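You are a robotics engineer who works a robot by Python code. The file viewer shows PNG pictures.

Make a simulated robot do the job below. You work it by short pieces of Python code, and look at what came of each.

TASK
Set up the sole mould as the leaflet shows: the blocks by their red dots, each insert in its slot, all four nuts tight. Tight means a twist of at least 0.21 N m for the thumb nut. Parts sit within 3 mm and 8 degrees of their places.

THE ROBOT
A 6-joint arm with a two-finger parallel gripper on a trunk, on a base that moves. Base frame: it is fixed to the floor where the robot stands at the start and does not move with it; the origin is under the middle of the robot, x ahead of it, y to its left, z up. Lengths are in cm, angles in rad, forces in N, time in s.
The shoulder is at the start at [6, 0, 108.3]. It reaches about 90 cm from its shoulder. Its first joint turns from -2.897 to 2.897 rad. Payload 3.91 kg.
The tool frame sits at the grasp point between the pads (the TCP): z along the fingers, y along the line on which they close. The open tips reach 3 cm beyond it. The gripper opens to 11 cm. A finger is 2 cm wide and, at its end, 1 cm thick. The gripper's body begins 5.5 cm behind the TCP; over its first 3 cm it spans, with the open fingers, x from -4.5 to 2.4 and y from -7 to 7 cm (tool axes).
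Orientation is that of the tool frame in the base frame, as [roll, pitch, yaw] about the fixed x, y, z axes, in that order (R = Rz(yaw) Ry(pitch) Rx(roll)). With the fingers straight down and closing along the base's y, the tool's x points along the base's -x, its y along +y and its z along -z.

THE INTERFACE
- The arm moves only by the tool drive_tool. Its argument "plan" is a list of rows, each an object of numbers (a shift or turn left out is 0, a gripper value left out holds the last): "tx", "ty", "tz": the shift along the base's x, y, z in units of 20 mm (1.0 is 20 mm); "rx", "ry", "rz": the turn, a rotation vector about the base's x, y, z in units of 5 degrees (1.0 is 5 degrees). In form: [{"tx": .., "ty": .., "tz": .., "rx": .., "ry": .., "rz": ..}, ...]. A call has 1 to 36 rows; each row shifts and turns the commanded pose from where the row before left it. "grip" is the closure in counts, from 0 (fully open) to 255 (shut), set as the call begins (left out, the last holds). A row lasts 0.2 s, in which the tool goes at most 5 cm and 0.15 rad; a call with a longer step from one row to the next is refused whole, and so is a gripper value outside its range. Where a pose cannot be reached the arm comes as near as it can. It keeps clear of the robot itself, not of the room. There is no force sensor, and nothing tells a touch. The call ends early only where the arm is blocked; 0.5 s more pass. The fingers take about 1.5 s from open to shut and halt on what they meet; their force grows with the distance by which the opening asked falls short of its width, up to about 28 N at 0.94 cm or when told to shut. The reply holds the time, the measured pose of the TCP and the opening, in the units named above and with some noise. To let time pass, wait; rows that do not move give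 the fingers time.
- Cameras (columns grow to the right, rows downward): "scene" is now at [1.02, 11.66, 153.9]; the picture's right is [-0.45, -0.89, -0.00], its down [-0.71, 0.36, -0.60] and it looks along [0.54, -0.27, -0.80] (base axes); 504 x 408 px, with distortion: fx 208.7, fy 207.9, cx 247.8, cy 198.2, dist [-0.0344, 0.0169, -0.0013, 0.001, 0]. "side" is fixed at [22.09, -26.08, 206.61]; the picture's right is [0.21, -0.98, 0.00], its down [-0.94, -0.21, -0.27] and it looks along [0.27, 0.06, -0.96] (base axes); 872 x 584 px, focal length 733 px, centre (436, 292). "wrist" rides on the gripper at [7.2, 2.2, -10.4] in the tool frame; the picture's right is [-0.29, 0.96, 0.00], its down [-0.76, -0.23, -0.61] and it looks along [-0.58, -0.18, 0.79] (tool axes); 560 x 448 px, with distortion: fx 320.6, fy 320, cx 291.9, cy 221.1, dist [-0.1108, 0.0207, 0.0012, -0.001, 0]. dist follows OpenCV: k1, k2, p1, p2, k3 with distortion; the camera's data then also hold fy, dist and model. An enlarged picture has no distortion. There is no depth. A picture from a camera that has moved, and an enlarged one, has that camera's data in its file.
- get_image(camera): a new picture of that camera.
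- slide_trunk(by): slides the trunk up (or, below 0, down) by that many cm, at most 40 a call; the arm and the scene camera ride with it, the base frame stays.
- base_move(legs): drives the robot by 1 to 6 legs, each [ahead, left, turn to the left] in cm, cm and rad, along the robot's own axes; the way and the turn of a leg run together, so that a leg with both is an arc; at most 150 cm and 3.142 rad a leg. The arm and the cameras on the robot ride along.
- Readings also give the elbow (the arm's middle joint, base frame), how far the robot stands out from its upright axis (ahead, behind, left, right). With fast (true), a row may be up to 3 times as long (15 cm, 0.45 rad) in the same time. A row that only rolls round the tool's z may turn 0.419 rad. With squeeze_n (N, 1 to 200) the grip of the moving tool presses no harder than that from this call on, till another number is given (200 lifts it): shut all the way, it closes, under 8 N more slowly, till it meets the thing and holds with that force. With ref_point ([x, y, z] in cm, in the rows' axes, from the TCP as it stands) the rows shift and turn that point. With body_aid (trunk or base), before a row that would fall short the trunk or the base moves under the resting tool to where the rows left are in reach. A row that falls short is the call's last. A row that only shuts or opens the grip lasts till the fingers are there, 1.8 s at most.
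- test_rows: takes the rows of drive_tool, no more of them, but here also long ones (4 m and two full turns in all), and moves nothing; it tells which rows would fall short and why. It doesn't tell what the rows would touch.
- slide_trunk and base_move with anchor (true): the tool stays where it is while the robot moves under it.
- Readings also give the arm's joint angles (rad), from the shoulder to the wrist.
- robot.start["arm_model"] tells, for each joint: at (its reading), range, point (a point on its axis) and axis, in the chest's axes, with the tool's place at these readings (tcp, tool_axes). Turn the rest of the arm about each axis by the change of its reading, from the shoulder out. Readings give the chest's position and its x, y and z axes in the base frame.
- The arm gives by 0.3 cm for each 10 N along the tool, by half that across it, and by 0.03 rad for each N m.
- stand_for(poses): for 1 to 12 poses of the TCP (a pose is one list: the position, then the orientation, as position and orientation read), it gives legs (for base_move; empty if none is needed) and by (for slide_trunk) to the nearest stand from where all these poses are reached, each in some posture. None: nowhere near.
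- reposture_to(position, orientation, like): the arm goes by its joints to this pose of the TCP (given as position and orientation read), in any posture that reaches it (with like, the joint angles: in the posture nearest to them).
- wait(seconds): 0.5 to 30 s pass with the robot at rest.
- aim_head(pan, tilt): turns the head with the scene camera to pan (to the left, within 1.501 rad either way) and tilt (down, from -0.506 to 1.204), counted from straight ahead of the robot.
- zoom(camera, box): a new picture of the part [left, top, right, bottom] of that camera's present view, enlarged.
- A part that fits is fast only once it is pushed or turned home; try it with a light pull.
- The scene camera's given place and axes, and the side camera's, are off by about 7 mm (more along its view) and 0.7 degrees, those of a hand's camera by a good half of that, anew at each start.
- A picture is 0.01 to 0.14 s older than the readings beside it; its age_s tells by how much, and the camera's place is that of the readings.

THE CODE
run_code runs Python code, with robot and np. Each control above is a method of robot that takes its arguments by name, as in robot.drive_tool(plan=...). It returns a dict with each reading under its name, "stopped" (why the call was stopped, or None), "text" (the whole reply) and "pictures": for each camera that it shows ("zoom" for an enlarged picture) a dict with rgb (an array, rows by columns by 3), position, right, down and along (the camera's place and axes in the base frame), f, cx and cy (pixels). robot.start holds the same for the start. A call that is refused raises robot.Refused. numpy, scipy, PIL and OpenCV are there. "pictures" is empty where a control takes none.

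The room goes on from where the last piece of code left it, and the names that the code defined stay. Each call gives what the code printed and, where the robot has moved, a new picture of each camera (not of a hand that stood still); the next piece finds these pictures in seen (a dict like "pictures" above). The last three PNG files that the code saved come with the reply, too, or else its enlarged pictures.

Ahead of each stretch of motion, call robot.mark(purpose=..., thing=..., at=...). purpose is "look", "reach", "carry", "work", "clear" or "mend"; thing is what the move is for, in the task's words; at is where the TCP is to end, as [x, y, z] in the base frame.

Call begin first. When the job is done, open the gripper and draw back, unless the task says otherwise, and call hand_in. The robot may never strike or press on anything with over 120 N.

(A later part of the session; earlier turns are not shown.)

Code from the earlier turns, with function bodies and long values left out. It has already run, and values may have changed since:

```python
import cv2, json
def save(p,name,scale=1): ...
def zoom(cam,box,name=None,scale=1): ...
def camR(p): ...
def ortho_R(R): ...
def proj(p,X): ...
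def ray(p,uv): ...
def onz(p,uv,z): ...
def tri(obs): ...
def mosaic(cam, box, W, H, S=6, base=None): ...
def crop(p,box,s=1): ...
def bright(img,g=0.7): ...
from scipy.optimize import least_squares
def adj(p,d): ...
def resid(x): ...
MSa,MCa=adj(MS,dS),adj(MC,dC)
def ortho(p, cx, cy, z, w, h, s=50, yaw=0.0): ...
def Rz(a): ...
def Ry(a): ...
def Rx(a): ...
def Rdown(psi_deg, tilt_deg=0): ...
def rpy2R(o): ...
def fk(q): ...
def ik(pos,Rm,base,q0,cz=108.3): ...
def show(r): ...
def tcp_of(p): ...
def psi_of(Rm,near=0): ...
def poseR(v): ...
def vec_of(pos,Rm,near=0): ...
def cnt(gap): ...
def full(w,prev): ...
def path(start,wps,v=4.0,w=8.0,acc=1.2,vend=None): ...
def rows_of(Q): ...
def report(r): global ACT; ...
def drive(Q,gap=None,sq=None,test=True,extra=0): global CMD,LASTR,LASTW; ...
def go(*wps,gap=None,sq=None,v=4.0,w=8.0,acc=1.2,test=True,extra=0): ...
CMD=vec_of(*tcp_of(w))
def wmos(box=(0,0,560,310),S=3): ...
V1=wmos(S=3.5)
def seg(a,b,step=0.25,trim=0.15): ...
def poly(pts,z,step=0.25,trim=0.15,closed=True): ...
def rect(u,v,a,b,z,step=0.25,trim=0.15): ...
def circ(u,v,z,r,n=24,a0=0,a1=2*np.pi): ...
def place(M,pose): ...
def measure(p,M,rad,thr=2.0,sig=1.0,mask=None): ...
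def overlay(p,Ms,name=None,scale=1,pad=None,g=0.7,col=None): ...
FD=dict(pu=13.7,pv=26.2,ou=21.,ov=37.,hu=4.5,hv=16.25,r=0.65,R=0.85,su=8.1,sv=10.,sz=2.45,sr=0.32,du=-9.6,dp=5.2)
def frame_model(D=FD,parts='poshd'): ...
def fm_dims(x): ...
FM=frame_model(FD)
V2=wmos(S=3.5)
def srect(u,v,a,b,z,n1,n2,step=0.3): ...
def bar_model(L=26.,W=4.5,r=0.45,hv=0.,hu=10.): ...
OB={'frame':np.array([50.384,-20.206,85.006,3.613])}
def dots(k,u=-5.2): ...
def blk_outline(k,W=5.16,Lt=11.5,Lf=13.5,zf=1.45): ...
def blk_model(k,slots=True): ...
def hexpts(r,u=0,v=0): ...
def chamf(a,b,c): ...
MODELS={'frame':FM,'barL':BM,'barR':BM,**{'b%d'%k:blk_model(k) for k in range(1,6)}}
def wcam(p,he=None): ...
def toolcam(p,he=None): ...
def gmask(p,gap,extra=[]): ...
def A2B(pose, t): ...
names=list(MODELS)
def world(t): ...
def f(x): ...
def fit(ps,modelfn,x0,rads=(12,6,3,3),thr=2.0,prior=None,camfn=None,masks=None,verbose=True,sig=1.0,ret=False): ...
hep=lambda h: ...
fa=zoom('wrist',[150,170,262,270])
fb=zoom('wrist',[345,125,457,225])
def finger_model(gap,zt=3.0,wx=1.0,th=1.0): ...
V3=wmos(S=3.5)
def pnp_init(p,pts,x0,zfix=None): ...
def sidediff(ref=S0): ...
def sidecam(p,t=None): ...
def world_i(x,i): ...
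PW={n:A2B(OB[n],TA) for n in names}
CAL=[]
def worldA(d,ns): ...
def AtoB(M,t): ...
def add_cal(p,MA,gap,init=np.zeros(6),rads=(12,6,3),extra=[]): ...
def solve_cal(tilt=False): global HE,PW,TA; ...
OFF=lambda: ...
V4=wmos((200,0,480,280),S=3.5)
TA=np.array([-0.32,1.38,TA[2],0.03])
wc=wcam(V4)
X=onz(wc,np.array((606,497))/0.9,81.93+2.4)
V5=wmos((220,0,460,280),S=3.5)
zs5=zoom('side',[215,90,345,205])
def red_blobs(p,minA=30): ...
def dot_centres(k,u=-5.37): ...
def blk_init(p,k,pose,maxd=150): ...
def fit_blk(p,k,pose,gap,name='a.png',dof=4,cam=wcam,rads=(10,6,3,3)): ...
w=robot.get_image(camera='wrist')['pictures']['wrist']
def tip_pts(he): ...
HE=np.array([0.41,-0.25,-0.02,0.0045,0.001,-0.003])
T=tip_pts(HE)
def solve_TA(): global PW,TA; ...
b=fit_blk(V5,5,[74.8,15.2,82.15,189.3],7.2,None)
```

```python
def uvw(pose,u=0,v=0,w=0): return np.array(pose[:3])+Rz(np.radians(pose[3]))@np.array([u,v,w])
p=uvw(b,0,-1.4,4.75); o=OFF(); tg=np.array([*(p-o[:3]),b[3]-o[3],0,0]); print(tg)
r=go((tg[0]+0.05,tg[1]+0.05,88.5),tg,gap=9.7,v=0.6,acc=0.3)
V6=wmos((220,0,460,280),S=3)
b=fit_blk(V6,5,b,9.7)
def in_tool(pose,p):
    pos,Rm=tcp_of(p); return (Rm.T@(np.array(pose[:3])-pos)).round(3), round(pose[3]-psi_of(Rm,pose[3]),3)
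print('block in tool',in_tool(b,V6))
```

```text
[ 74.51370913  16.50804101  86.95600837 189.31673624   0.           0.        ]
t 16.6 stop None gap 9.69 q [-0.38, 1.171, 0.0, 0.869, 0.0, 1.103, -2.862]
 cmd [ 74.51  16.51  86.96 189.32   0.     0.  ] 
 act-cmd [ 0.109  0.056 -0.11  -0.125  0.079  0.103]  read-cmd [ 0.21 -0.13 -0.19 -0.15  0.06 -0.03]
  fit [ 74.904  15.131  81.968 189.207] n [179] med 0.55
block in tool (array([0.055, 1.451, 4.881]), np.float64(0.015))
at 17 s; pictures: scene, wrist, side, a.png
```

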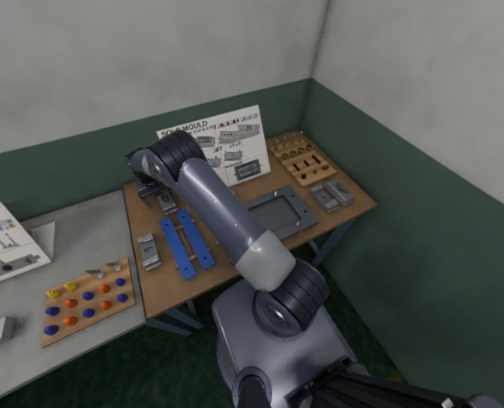

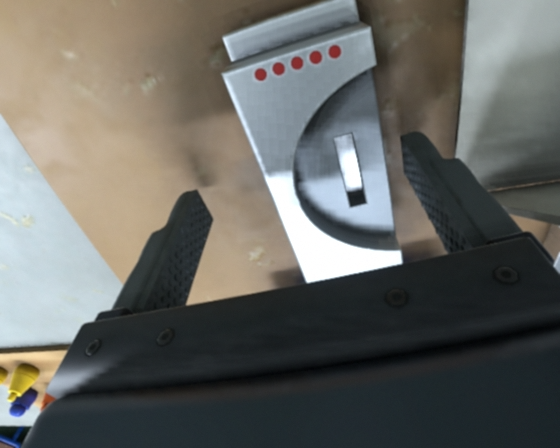

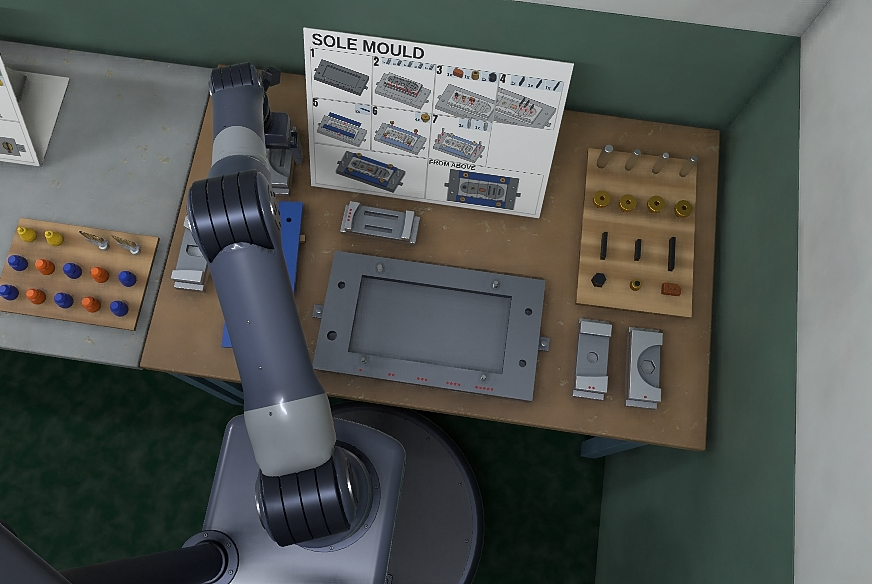

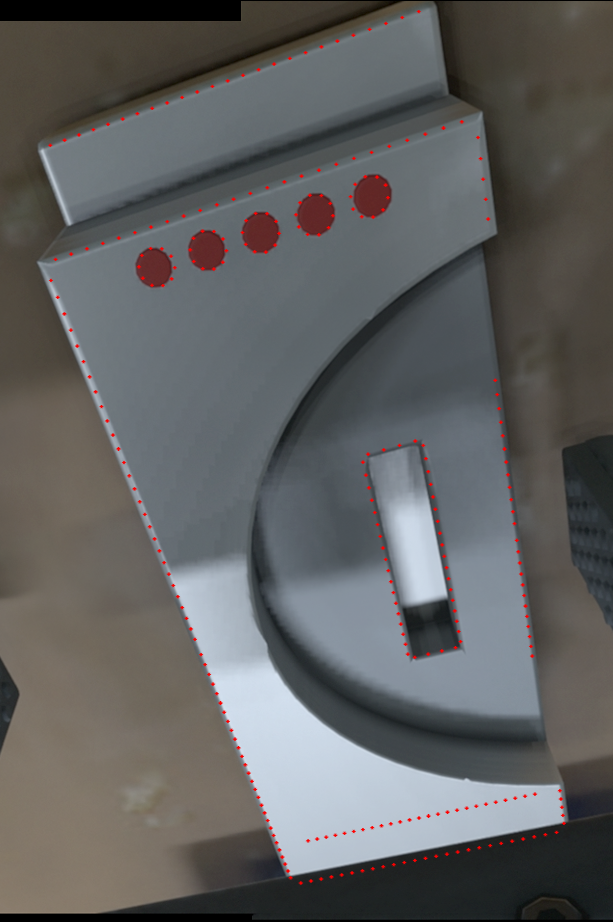

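```python
def grip(gap,sq=None):
    global LASTW,LASTR
    kw={'grip':cnt(gap)}
    if sq is not None: kw['squeeze_n']=sq
    r=robot.drive_tool(plan=[{'tx':0.0}],**kw); LASTR=r; LASTW=report(r); return r
xf1=fit(wcam(V1),lambda x:place(FM,x),PW['frame'],rads=(12,6,3,3),masks=[gmask(V1,7.2)],verbose=False)
print('pocket depth',fit(wcam(V1),lambda x:place(rect(0,0,13.72,26.2,0,0.5)+np.array([0,0,-x[0],0,0,0]),xf1),[1.45],rads=(8,4,3),masks=[gmask(V1,7.2)],thr=1))
robot.mark(purpose='reach',thing='block with five red dots',at=ACT[:3].round(1).tolist())
r=grip(0)
V7=wmos((190,0,440,280),S=4)
b=fit_blk(V7,5,uvw(b,0,-1.45).tolist()+[b[3]],r['finger_gap'])
print('block in tool',in_tool(b,V7))
```

```text
fit [1.611] n [82] med 0.24
pocket depth [1.61087701]
t 18.1 stop None gap 5.17 q [-0.38, 1.176, 0.0, 0.86, -0.002, 1.11, -2.862]
 cmd [ 74.51  16.51  86.96 189.32   0.     0.  ] 
 act-cmd [ 0.296  0.091 -0.121 -0.104  0.332  0.189]  read-cmd [ 0.28  0.06 -0.36 -0.15  0.17  0.21]
  fit [ 74.802  16.602  82.22  189.393] n [155] med 0.86
block in tool (array([ 0.02 , -0.02 ,  4.615]), np.float64(0.18))
at 18 s; pictures: scene, wrist, side, a.png
```

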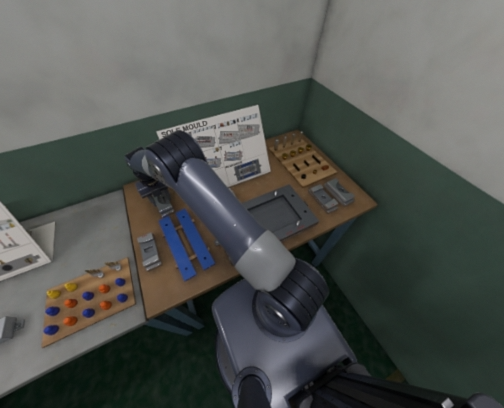

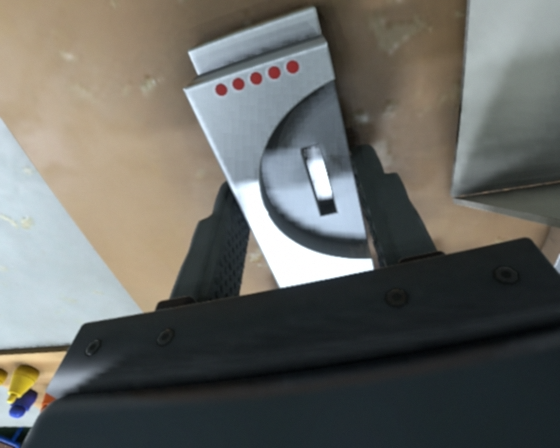

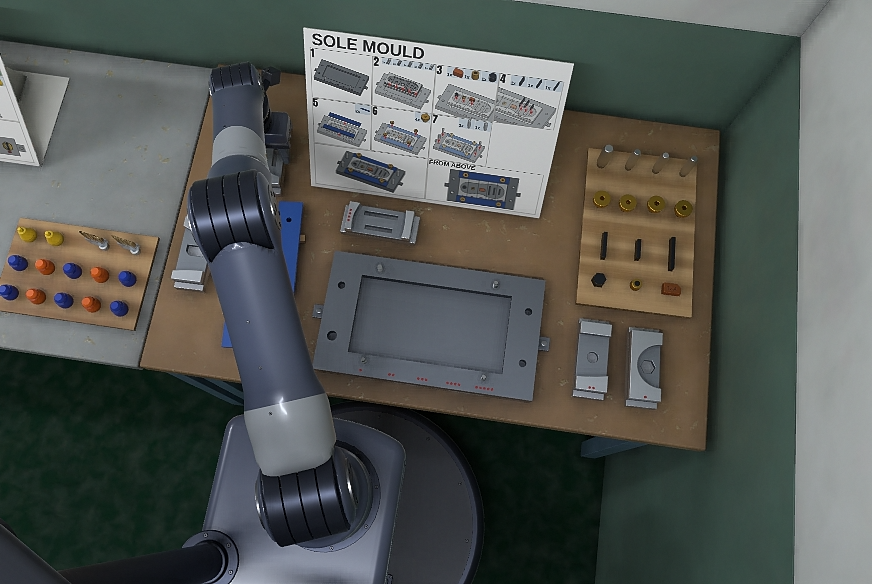

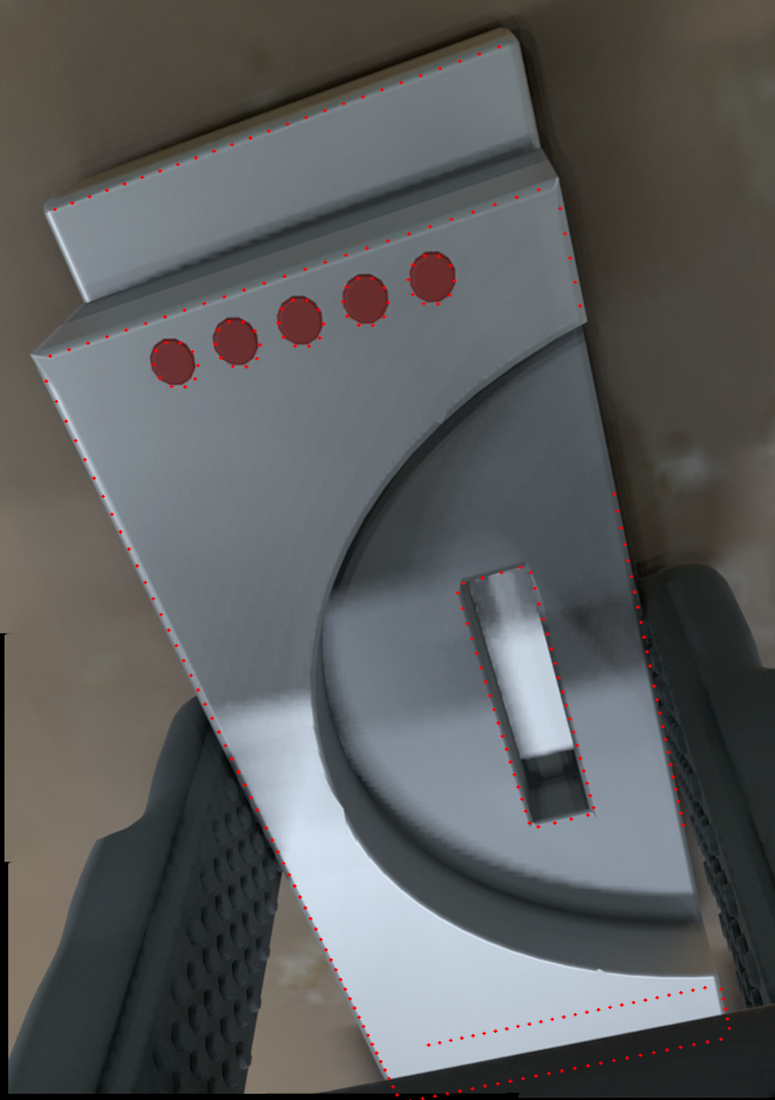

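```python
za=zoom('wrist',[170,30,263,105],'a.png',2); zb=zoom('wrist',[265,0,358,75],'b.png',2); zc=zoom('wrist',[285,135,385,220],'c.png',2)
```

```text
at 18 s; pictures: a.png, b.png, c.png
```

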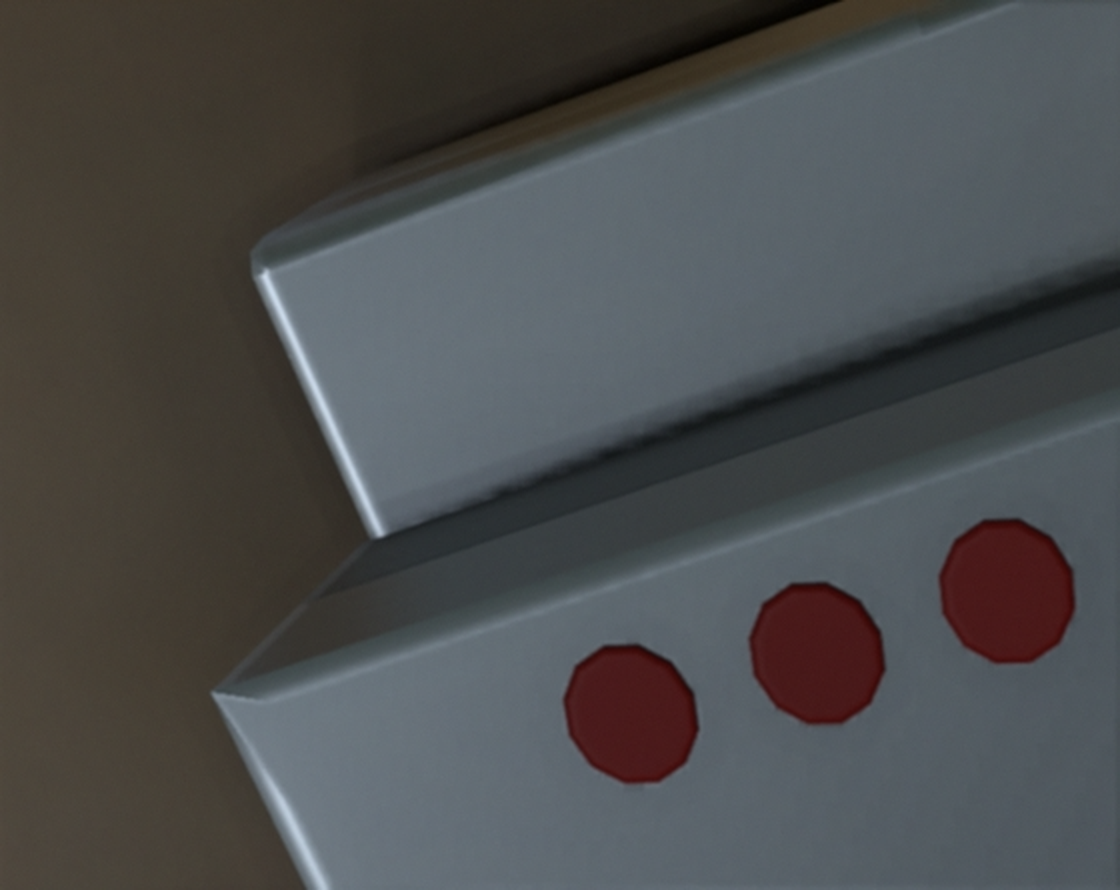

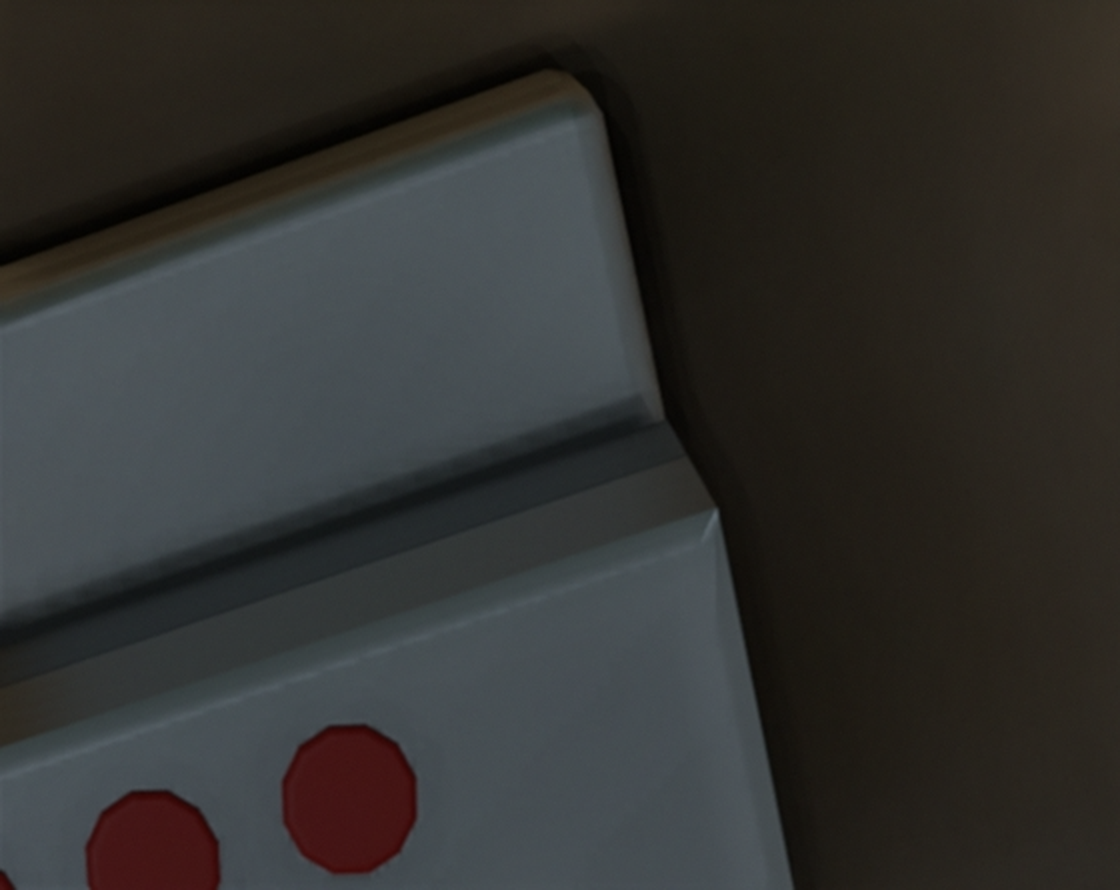

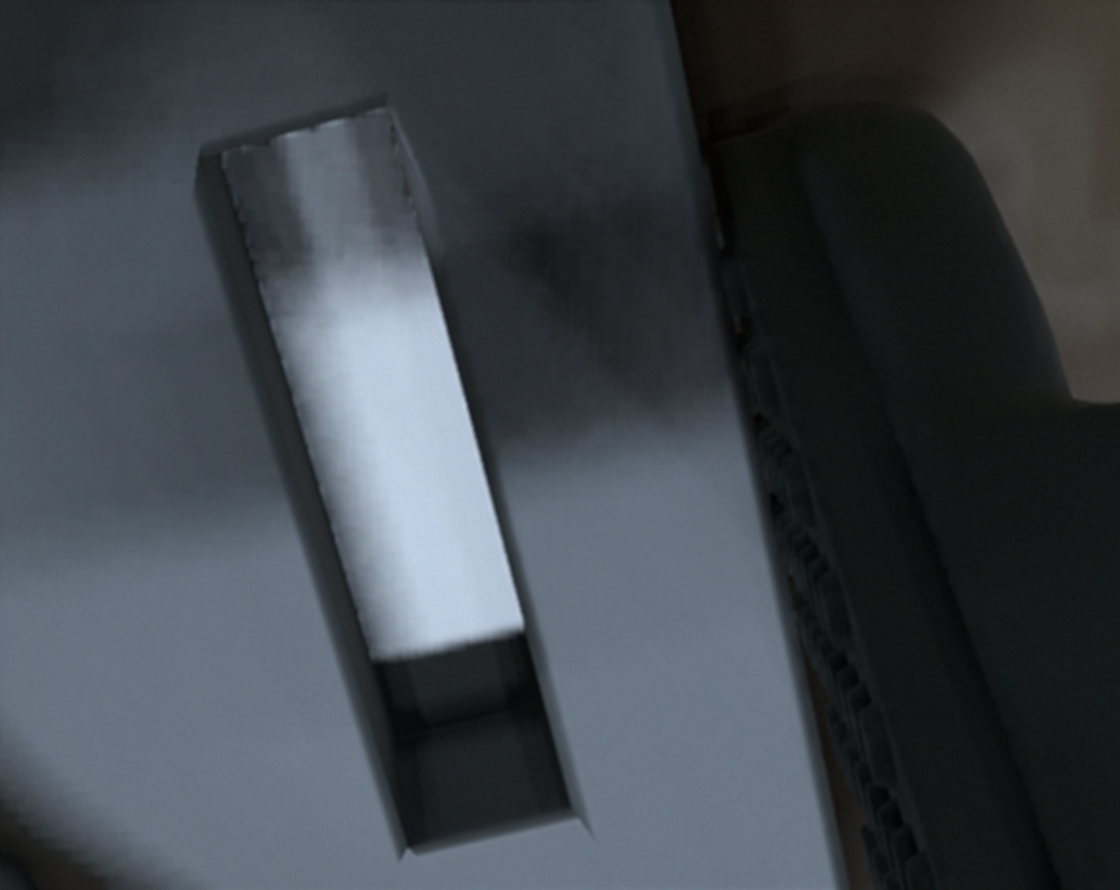

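```python
FR=xf1.copy(); print(FR)
p=uvw(FR,0,-10.24,-1.4+4.7+2.1)
robot.mark(purpose='carry',thing='block with five red dots',at=[round(p[0],1),round(p[1],1),88.6])
Q=path(CMD,[(74.2,17.0,90.6,189),(67,15.5,94.3,170),(57,1,95.3,100),(51.5,-19,95,28),(p[0],p[1]+0.4,93.6,FR[3]+0.5),(p[0],p[1],p[2]+0.1,FR[3])],v=4.2,w=8.3,acc=1.3); print(len(Q))
r=drive(Q)
V8=wmos((20,0,560,290),S=4)
save(bright(V8['rgb']),'a.png',0.65)
```

```text
[ 49.93622671 -18.84238136  85.2624306    3.67285328]
29
t 24.8 stop None gap 5.17 q [0.614, 0.627, 0.0, 1.859, -0.002, 0.656, -0.618]
 cmd [ 50.59 -29.06  90.76   3.67   0.     0.  ] 
 act-cmd [ 0.106  0.013 -0.139 -0.043 -0.142 -0.031]  read-cmd [ 0.43  0.   -0.27 -0.09 -0.11  0.03]
at 25 s; pictures: scene, wrist, side, a.png
```

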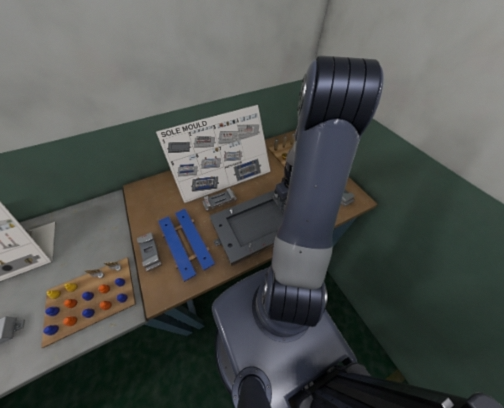

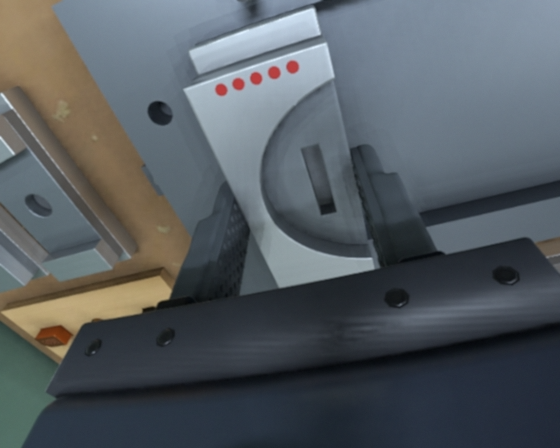

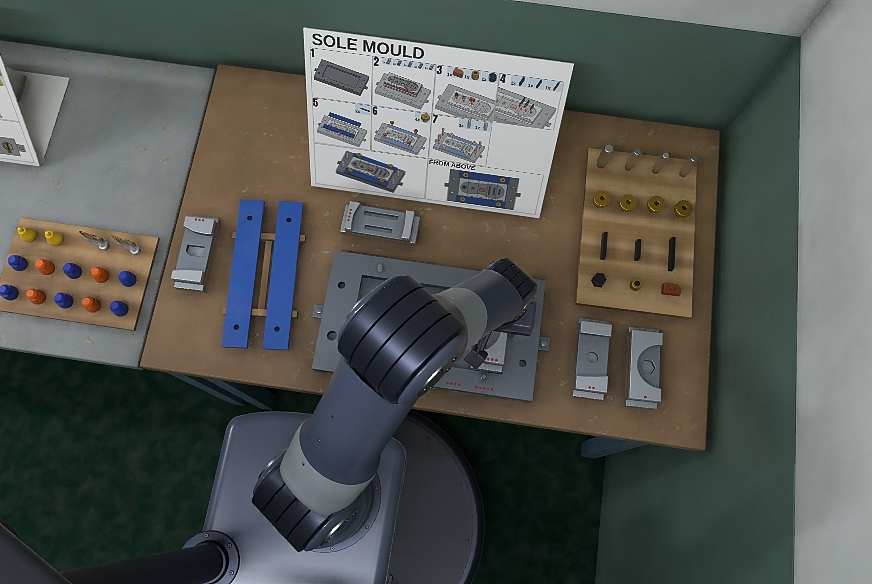

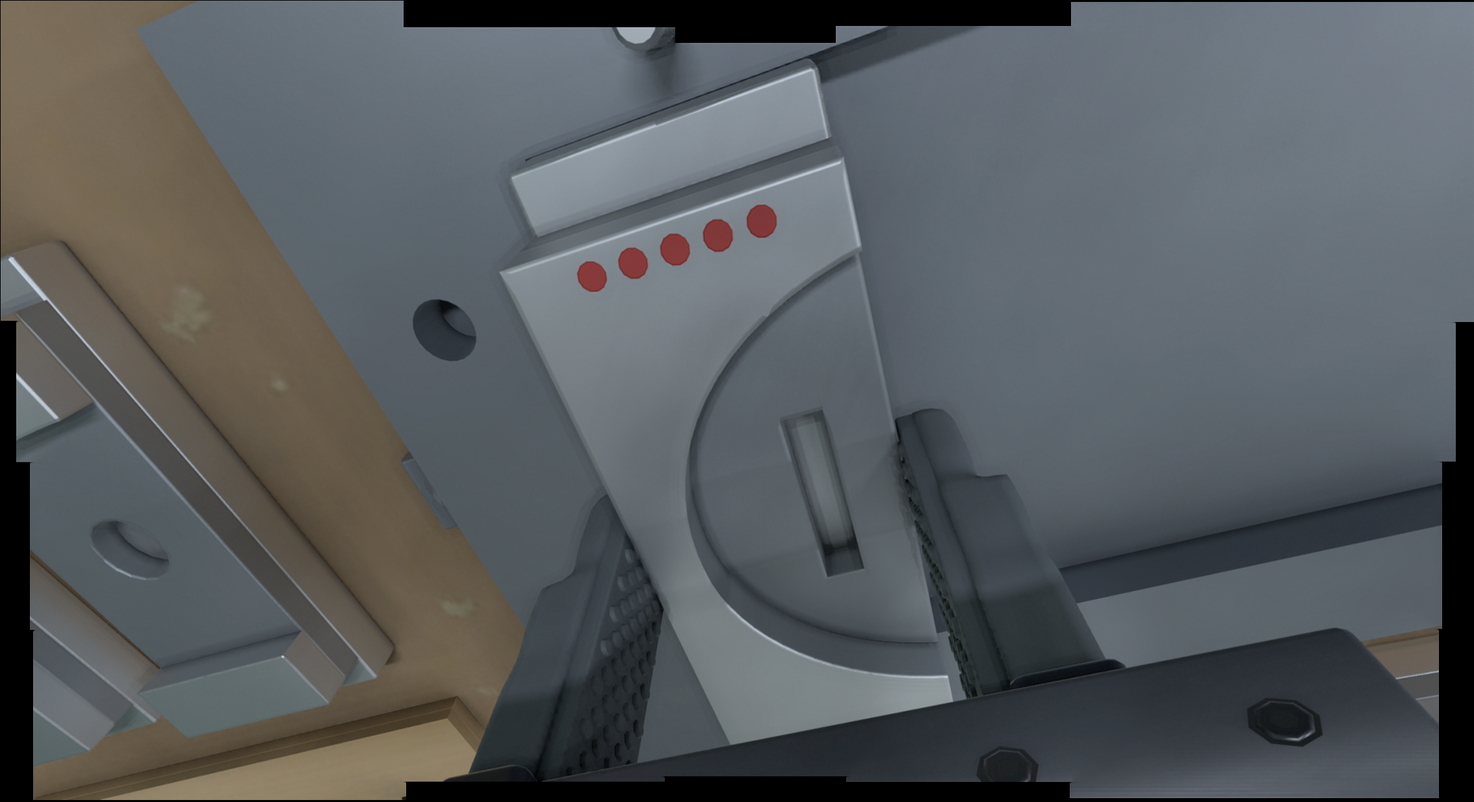

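```python
def box_pts(pose,lo,hi):
    return np.array([uvw(pose,u,v,w) for u in(lo[0],hi[0]) for v in(lo[1],hi[1]) for w in(lo[2],hi[2])])
def to_tool(X,p):
    pos,Rm=tcp_of(p); return (np.array(X)-pos)@Rm
def blk_hulls(pose,p,m=0.12):
    return [to_tool(box_pts(pose,(-6.8-m,-2.6-m,-0.2),(6.8+m,2.6+m,1.4)),p),to_tool(box_pts(pose,(-5.8-m,-2.6-m,1.4),(5.8+m,2.6+m,3.45)),p)]
def rel(a,F):
    d=Rz(-np.radians(F[3]))@(np.array(a[:3])-np.array(F[:3])); return np.array([*d,a[3]-F[3]])
FMfine=np.vstack([rect(0,0,13.72,26.2,0,0.2),rect(0,0,21.02,37.04,0,0.4),frame_model(FD,'shd')])
def fit_frame(p,gap,extra=[],name=None,F0=None,rads=(20,10,4,3),zs=0.05):
    F0=np.array(FR if F0 is None else F0); pc=wcam(p)
    x=fit(pc,lambda x:place(FMfine,x),F0,rads=rads,masks=[gmask(p,gap,extra)],prior=lambda x:(x-F0)/np.array([0.3,0.3,zs,0.1]),thr=1.2)
    return x
b=fit_blk(V8,5,[*(ACT[:3]-[0,0,4.65]),ACT[3]],5.17,None); b6=fit_blk(V8,5,b,5.17,None,6)
F=fit_frame(V8,5.17,blk_hulls(b,V8))
print('in tool',in_tool(b,V8),'rel',rel(b,F).round(3),rel(b6,F).round(3))
overlay(wcam(V8),[place(MODELS['b5'],b),place(FMfine,F)],'a.png',0.65)
za=zoom('wrist',[170,10,263,85],'b.png',2); zb=zoom('wrist',[265,0,358,75],'c.png',2)
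```

```text
fit [ 50.657 -29.047  86.182   3.718] n [139] med 0.46
  fit [ 50.659 -29.169  86.031   3.542   0.406  -1.453] n [159] med 0.42
  fit [ 49.996 -18.804  85.343   3.727] n [97] med 0.29
in tool (array([0.03 , 0.006, 4.442]), np.float64(0.088)) rel [ -0.006 -10.264   0.838  -0.01 ] [ -0.012 -10.386   0.688  -0.185]
at 25 s; pictures: a.png, b.png, c.png
```

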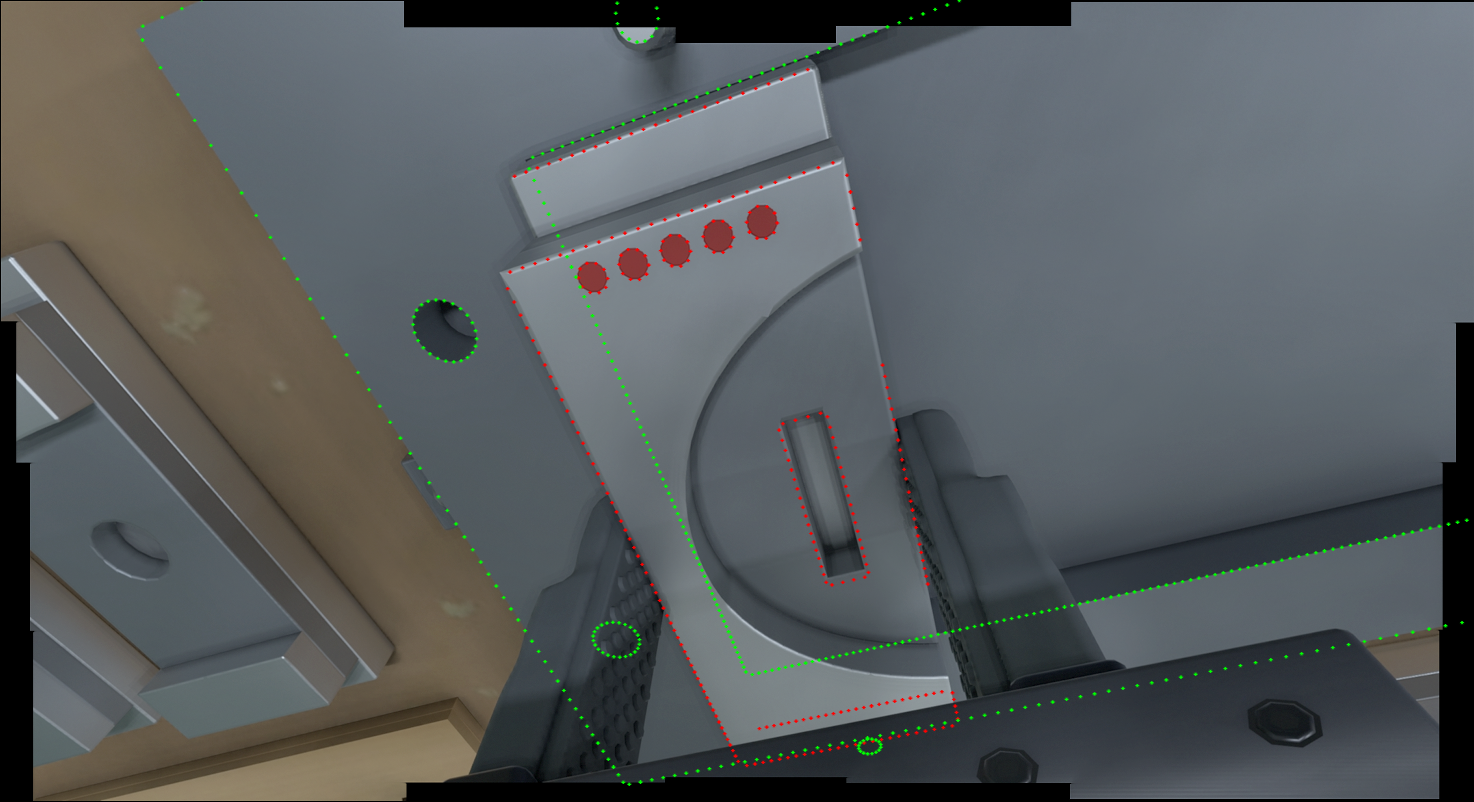

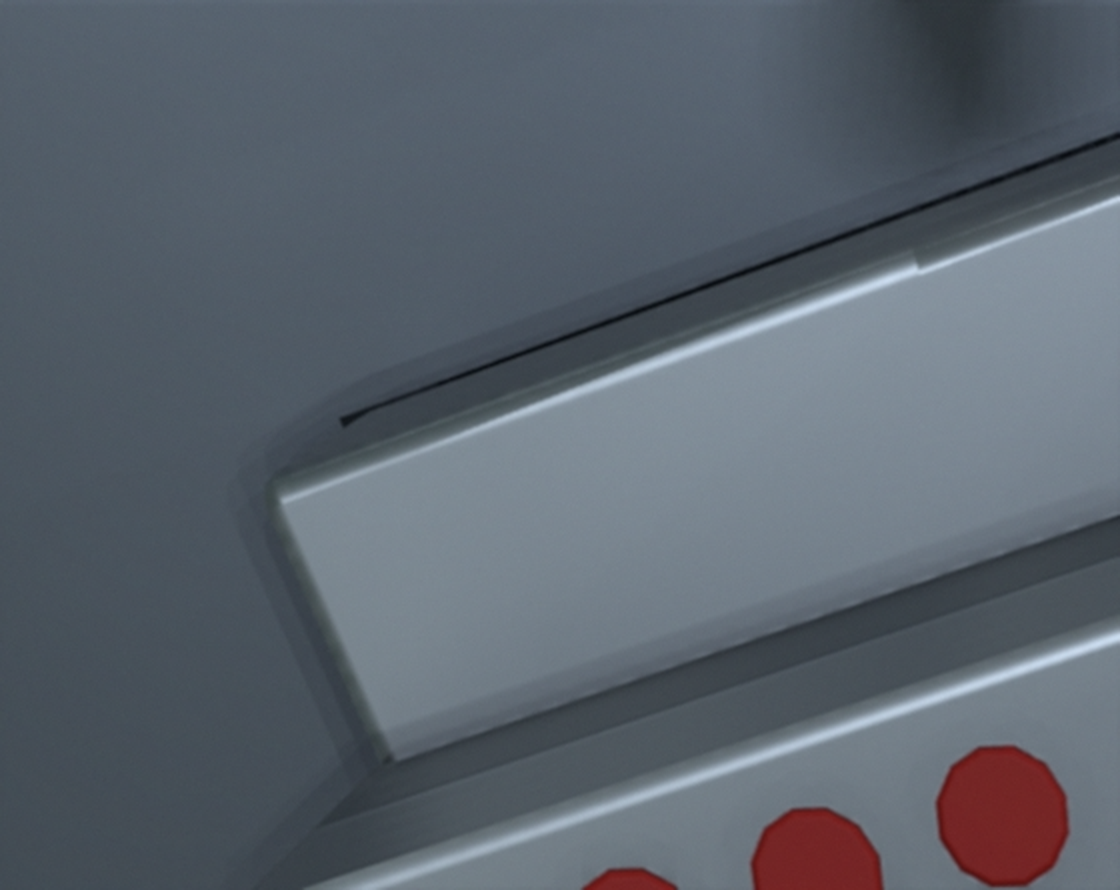

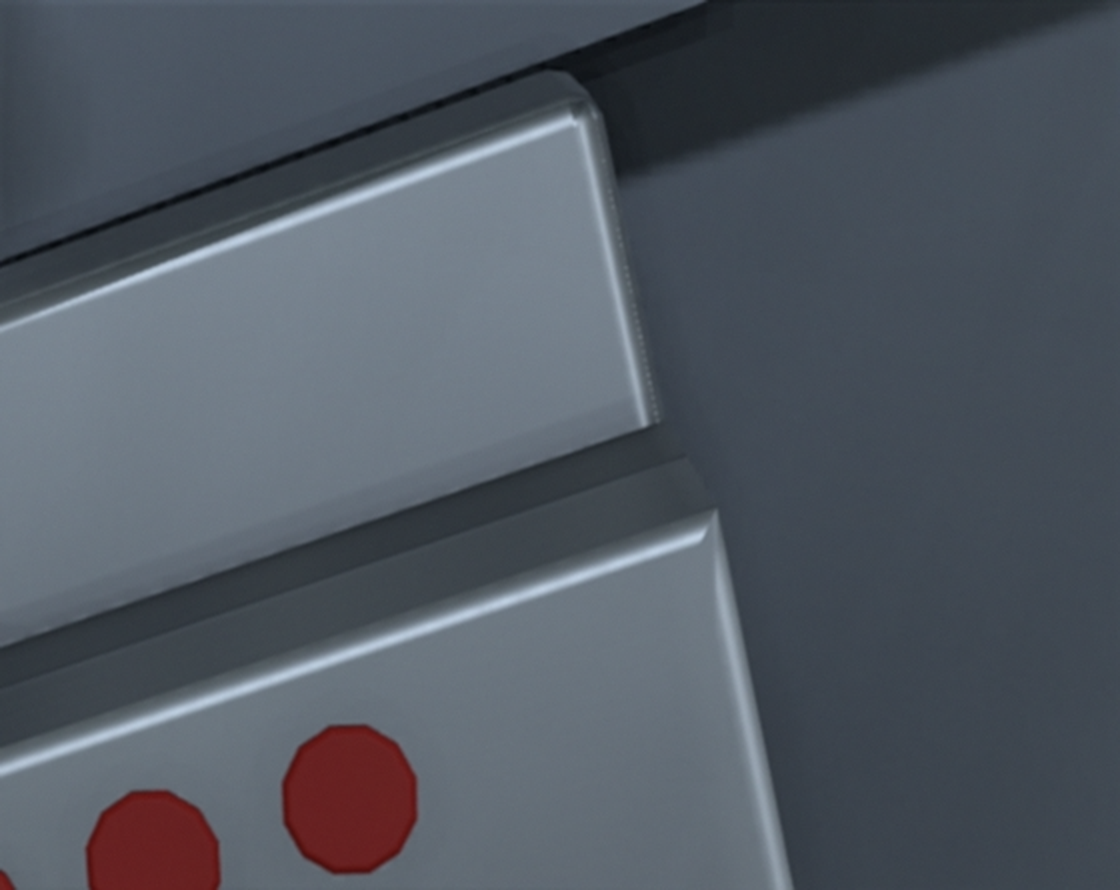

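```python
def profile(p,pose,axis,c,lo,hi,z,span=(-1.5,1.5),step=0.01):
    s=np.arange(c+lo,c+hi,step); t=np.linspace(*span,60)
    S,T=np.meshgrid(s,t); L=np.stack([S,T,np.full(S.shape,z)] if axis==0 else [T,S,np.full(S.shape,z)],-1)
    X=L@Rz(np.radians(pose[3])).T+np.array(pose[:3]); uv=proj(p,X).astype(np.float32)
    return s,cv2.remap(p['rgb'].astype(np.float32),uv[...,0],uv[...,1],cv2.INTER_CUBIC).mean(0)
def strip(p,pose,axis,c,z,half=0.4,span=(-1.5,1.5)):
    s,v=profile(p,pose,axis,c,-half,half,z,span,half/300); im=np.repeat(v[None],70,0); im=np.clip((im-im.min())/(im.max()-im.min())*255,0,255).astype(np.uint8).copy()
    for k in np.arange(np.ceil((c-half)*10),np.floor((c+half)*10)+1):
        x=int(round((k/10-(c-half))/half*300)); cv2.line(im,(x,55),(x,70),(255,0,0),1); cv2.putText(im,'%.1f'%(k/10),(x-15,50),0,0.38,(255,255,0),1)
    return im[:,:600]
rows=[]
for n in ('b4','b2','b1','b3'):
    rows.append(np.hstack([strip(MSa,OB[n],0,-6.8,1.4),strip(MSa,OB[n],0,6.8,1.4)]))
rows.append(np.hstack([strip(MSa,OB['frame'],0,-6.8,0,span=(-8,8)),strip(MSa,OB['frame'],0,6.8,0,span=(-8,8))]))
rows.append(np.hstack([strip(MSa,OB['frame'],1,-13.1,0,span=(-5,5)),strip(MSa,OB['frame'],1,13.1,0,span=(-5,5))]))
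for n in ('b4','b2'):
    rows.append(np.hstack([strip(MSa,OB[n],0,-5.8,3.4,span=(1.4,2.3)),strip(MSa,OB[n],0,5.8,3.4)]))
for n in ('b4','b2'):
    rows.append(np.hstack([strip(MSa,OB[n],1,-2.6,3.4,span=(4.7,5.6)),strip(MSa,OB[n],1,2.6,3.4,span=(4.7,5.6))]))
rows.append(np.hstack([strip(wcam(V8),F,0,-6.8,0,span=(-11.5,-9)),strip(wcam(V8),F,0,-6.8,2.1,span=(-11.5,-9))]))
save(np.vstack([np.pad(r,((0,6),(0,0),(0,0))) for r in rows]),'a.png')
```

```text
at 25 s; pictures: a.png
```

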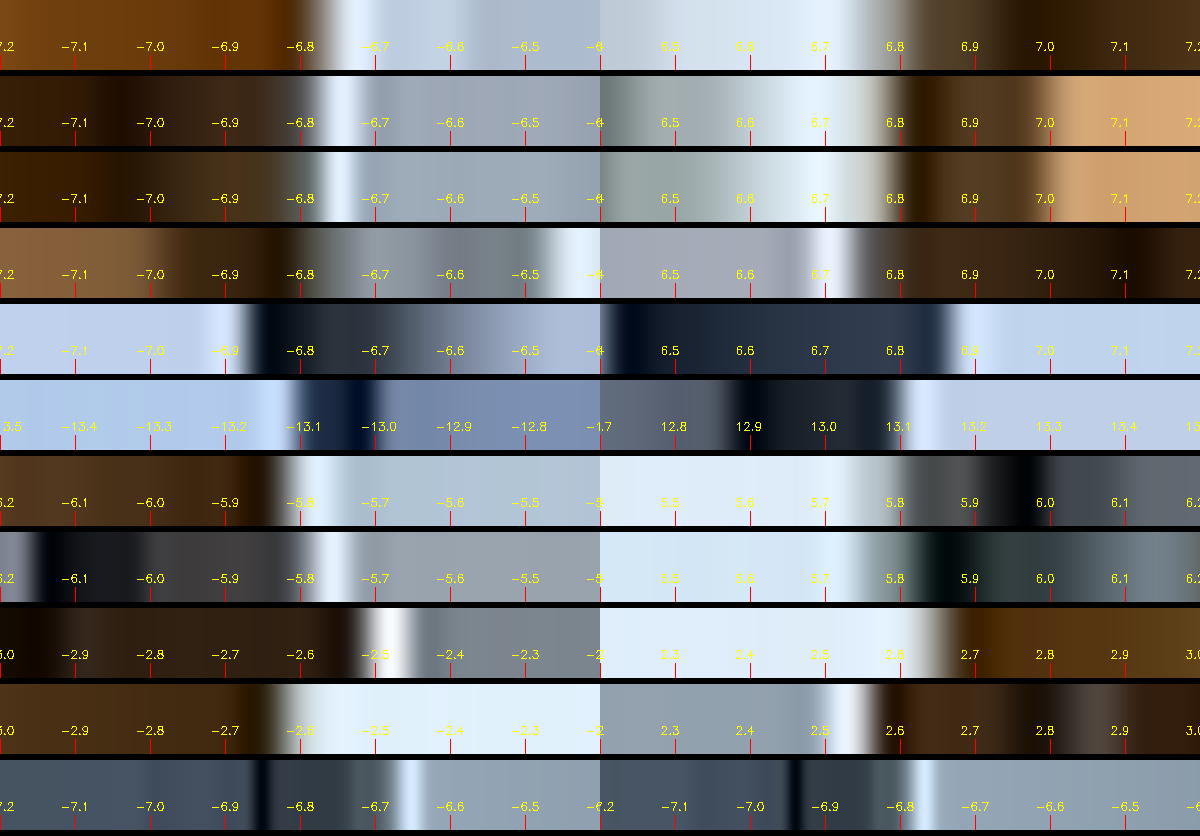

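```python
def red_centroids(p,minA=30):
    im=p['rgb'].astype(np.float32); s=(im[...,0]-0.5*(im[...,1]+im[...,2]))/(im.sum(-1)/3+10); out=[]
    for c in red_blobs(p,minA):
        m=(s>0.5*s[int(c[1]),int(c[0])]).astype(np.uint8); n,l,st,cc=cv2.connectedComponentsWithStats(m); out.append(cc[l[int(c[1]),int(c[0])]])
    return np.array(out)
for n,k in (('b5old',5),('b4',4),('b3',3),('b2',2),('b1',1)):
    uv=proj(MSa,np.array(OB[n][:3])+[0,0,3.4]); c=crop(MSa,(uv[0]-260,uv[1]-260,uv[0]+260,uv[1]+260),2)
    X=onz(c,red_centroids(c),85.35); L=np.array([rel([*x,0],OB[n])[:2] for x in X]); print(n,L[np.argsort(L[:,1])].round(3).tolist())
tc=toolcam(V8); cs_=red_centroids(V8); cs_=cs_[np.argsort(cs_[:,0])]
for z in (1.0,1.2,1.4):
    X=onz(tc,cs_,z); print(z,X[:,:2].round(3).tolist(),np.linalg.norm(X[0]-X[-1]).round(3))
    a=onz(toolcam(za),np.array((215,692))/2,z) if False else None
    X=onz(tc,np.array([(499.5,272),(844,158)])/0.65,z); print('  corners',X.round(3).tolist(),np.linalg.norm(X[0]-X[-1]).round(3))
```

```text
b5old [[-5.367, -1.301], [-5.365, -0.651], [-5.368, -0.001], [-5.367, 0.649], [-5.367, 1.299]]
b4 [[-5.359, -0.97], [-5.363, -0.318], [-5.368, 0.334], [-5.367, 0.983]]
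b3 [[-5.382, -0.658], [-5.382, -0.008], [-5.382, 0.642]]
b2 [[-5.369, -0.336], [-5.368, 0.315]]
b1 [[-5.369, -0.015]]
1.0 [[5.434, -1.292], [5.433, -0.643], [5.433, 0.006], [5.432, 0.656], [5.43, 1.305]] 2.597
  corners [[5.879, -2.559, 1.0], [5.855, 2.583, 1.0]] 5.142
1.2 [[5.396, -1.349], [5.395, -0.688], [5.395, -0.028], [5.395, 0.633], [5.393, 1.293]] 2.642
  corners [[5.85, -2.638, 1.2], [5.824, 2.594, 1.2]] 5.232
1.4 [[5.359, -1.406], [5.357, -0.734], [5.358, -0.062], [5.357, 0.61], [5.355, 1.281]] 2.687
  corners [[5.82, -2.717, 1.4], [5.794, 2.605, 1.4]] 5.322
at 25 s; pictures: none, as the robot has not moved
```

```python
for nm,v in (('V3',V3),('V4',V4),('V5',V5),('V6',V6),('V7',V7),('V8',V8)):
    tc=toolcam(v); c=red_centroids(v); c=c[np.argsort(c[:,0])]
    if len(c)!=5: print(nm,len(c)); continue
    X=onz(tc,c,1.0); sp=np.polyfit(np.arange(5),X[:,1],1)[0]/np.cos(np.arctan(np.polyfit(X[:,1],X[:,0],1)[0])); z=tc['position'][2]+(1.0-tc['position'][2])*0.65/sp
    Xw=onz(tc,c,z).mean(0); pos,Rm=tcp_of(v); print(nm,'dots tool',Xw.round(3),'world',(pos+Rm@Xw).round(3),'tcp',pos.round(2))
```

```text
V3 dots tool [3.78  4.436 6.582] world [80.778 17.835 85.669] tcp [76.44 21.7  92.27]
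V4 dots tool [4.75  1.727 1.814] world [80.374 16.013 85.801] tcp [75.4  16.97 87.58]
V5 dots tool [4.905 1.693 3.033] world [80.194 16.071 85.803] tcp [75.08 16.96 88.83]
V6 dots tool [5.485 1.471 1.136] world [80.271 15.986 85.705] tcp [74.62 16.56 86.85]
V7 dots tool [5.428 0.002 1.021] world [80.163 17.462 85.782] tcp [74.81 16.6  86.83]
V8 dots tool [5.429 0.004 1.015] world [ 45.277 -29.389  89.622] tcp [ 50.7  -29.05  90.62]
at 25 s; pictures: none, as the robot has not moved
```

```python
def dmove(F,du=0,dv=0,dz=0,dpsi=0):
    d=Rz(np.radians(F[3]))@np.array([du,dv,dz]); return CMD+np.array([*d,dpsi,0,0])
print(rel(ACT,F).round(3))
a=dmove(F,0.06,0,-0.3); c=dmove(F,0.06,0,-0.95)
r=go(a,c,v=0.35,acc=0.3)
za=zoom('wrist',[170,10,263,85],'a.png',1.5); zb=zoom('wrist',[265,0,358,75],'b.png',1.5)
print(rel(ACT,F).round(3))
```

```text
[  0.035 -10.268   5.28   -0.097]
t 25.9 stop None gap 5.17 q [0.618, 0.649, 0.0, 1.861, -0.002, 0.632, -0.62]
 cmd [ 50.65 -29.06  89.81   3.67   0.     0.  ] 
 act-cmd [ 0.052  0.013 -0.049 -0.071 -0.163 -0.1  ]  read-cmd [ 0.03 -0.14 -0.06 -0.09 -0.11  0.03]
[  0.042 -10.265   4.42   -0.126]
at 26 s; pictures: scene, wrist, side, a.png, b.png
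```

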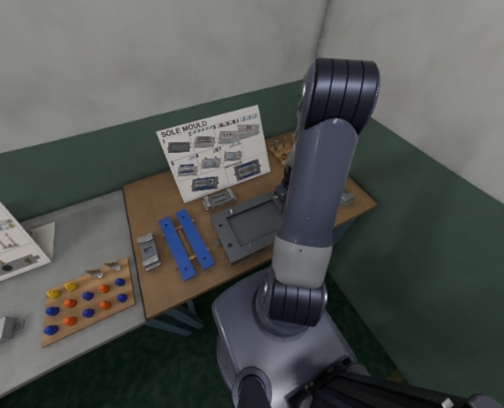

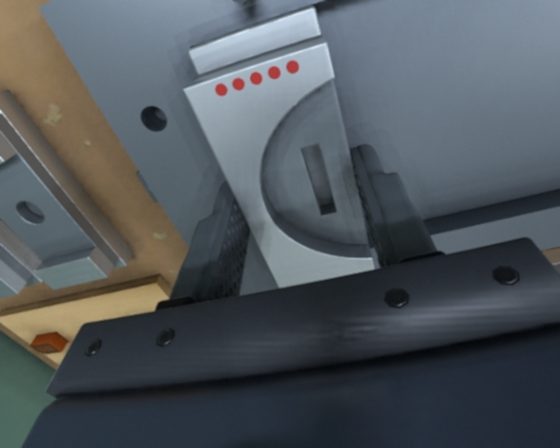

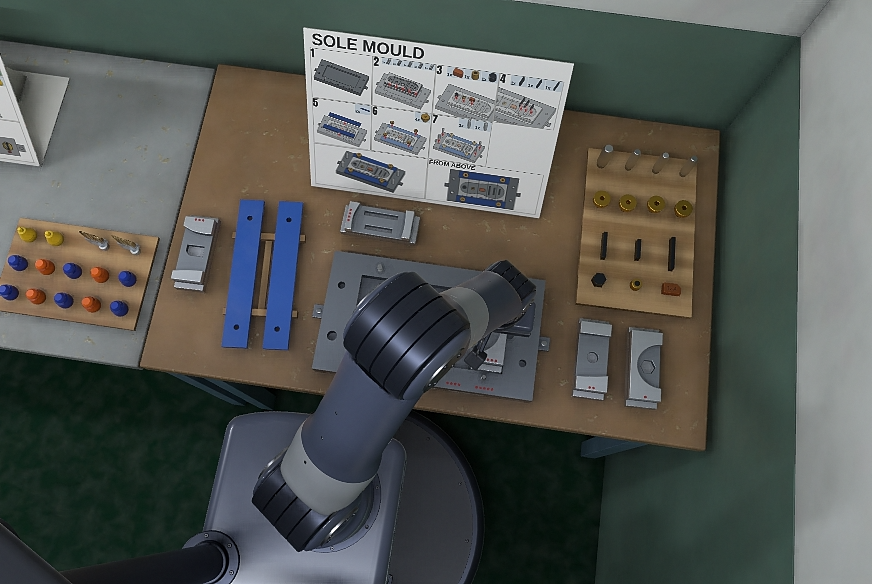

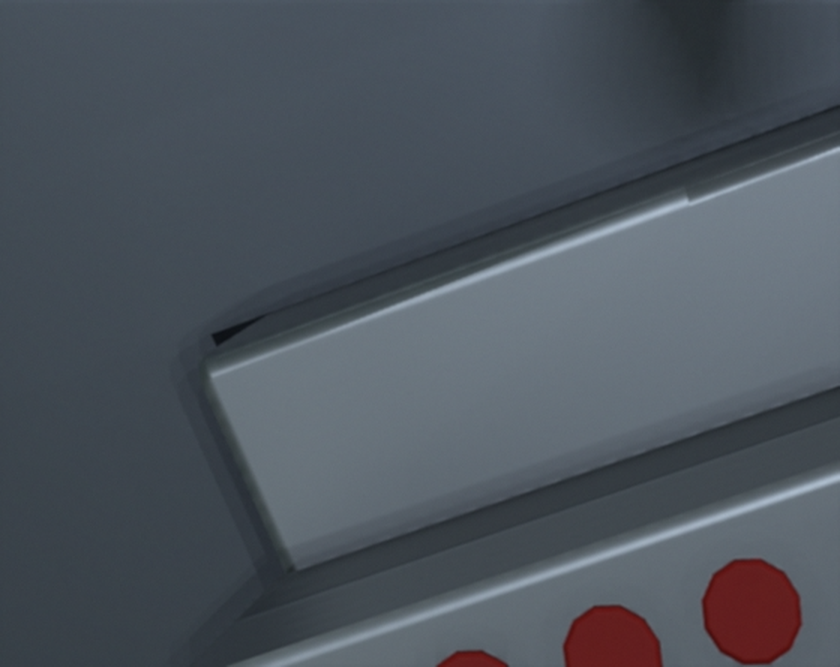

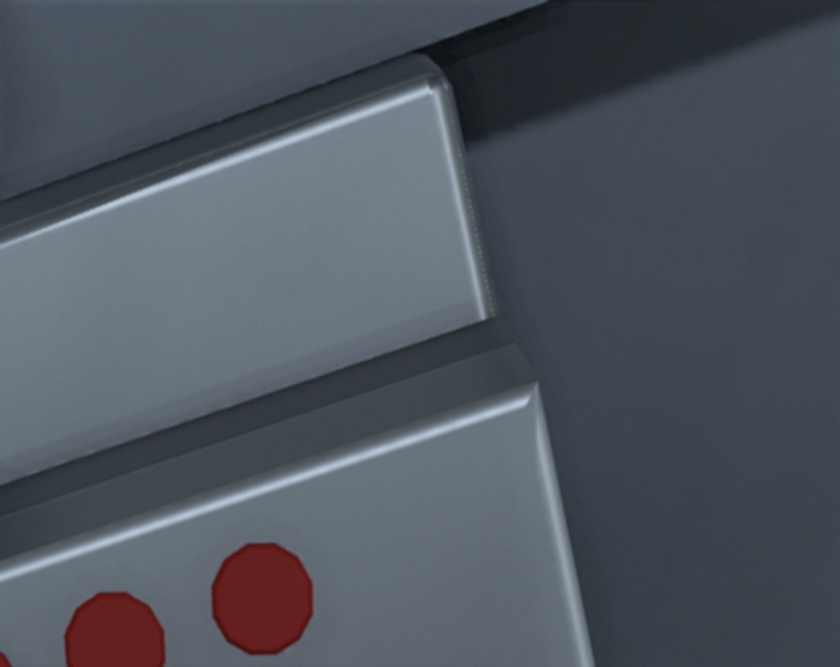

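```python
r=go(dmove(F,0.06,0,-0.3),dmove(F,0.06,0,-1.45),v=0.45,acc=0.3)
za=zoom('wrist',[170,10,263,85],'a.png',1.5); zb=zoom('wrist',[265,0,358,75],'b.png',1.5)
print(rel(ACT,F).round(3))
```

```text
t 27.1 stop None gap 5.17 q [0.614, 0.686, 0.0, 1.859, 0.002, 0.597, -0.621]
 cmd [ 50.71 -29.05  88.36   3.67   0.     0.  ] 
 act-cmd [ 0.091  0.056 -0.016  0.024 -0.179  0.042]  read-cmd [ 0.21 -0.01  0.04 -0.09 -0.11  0.09]
[  0.143 -10.224   3.003  -0.031]
at 27 s; pictures: scene, wrist, side, a.png, b.png
```

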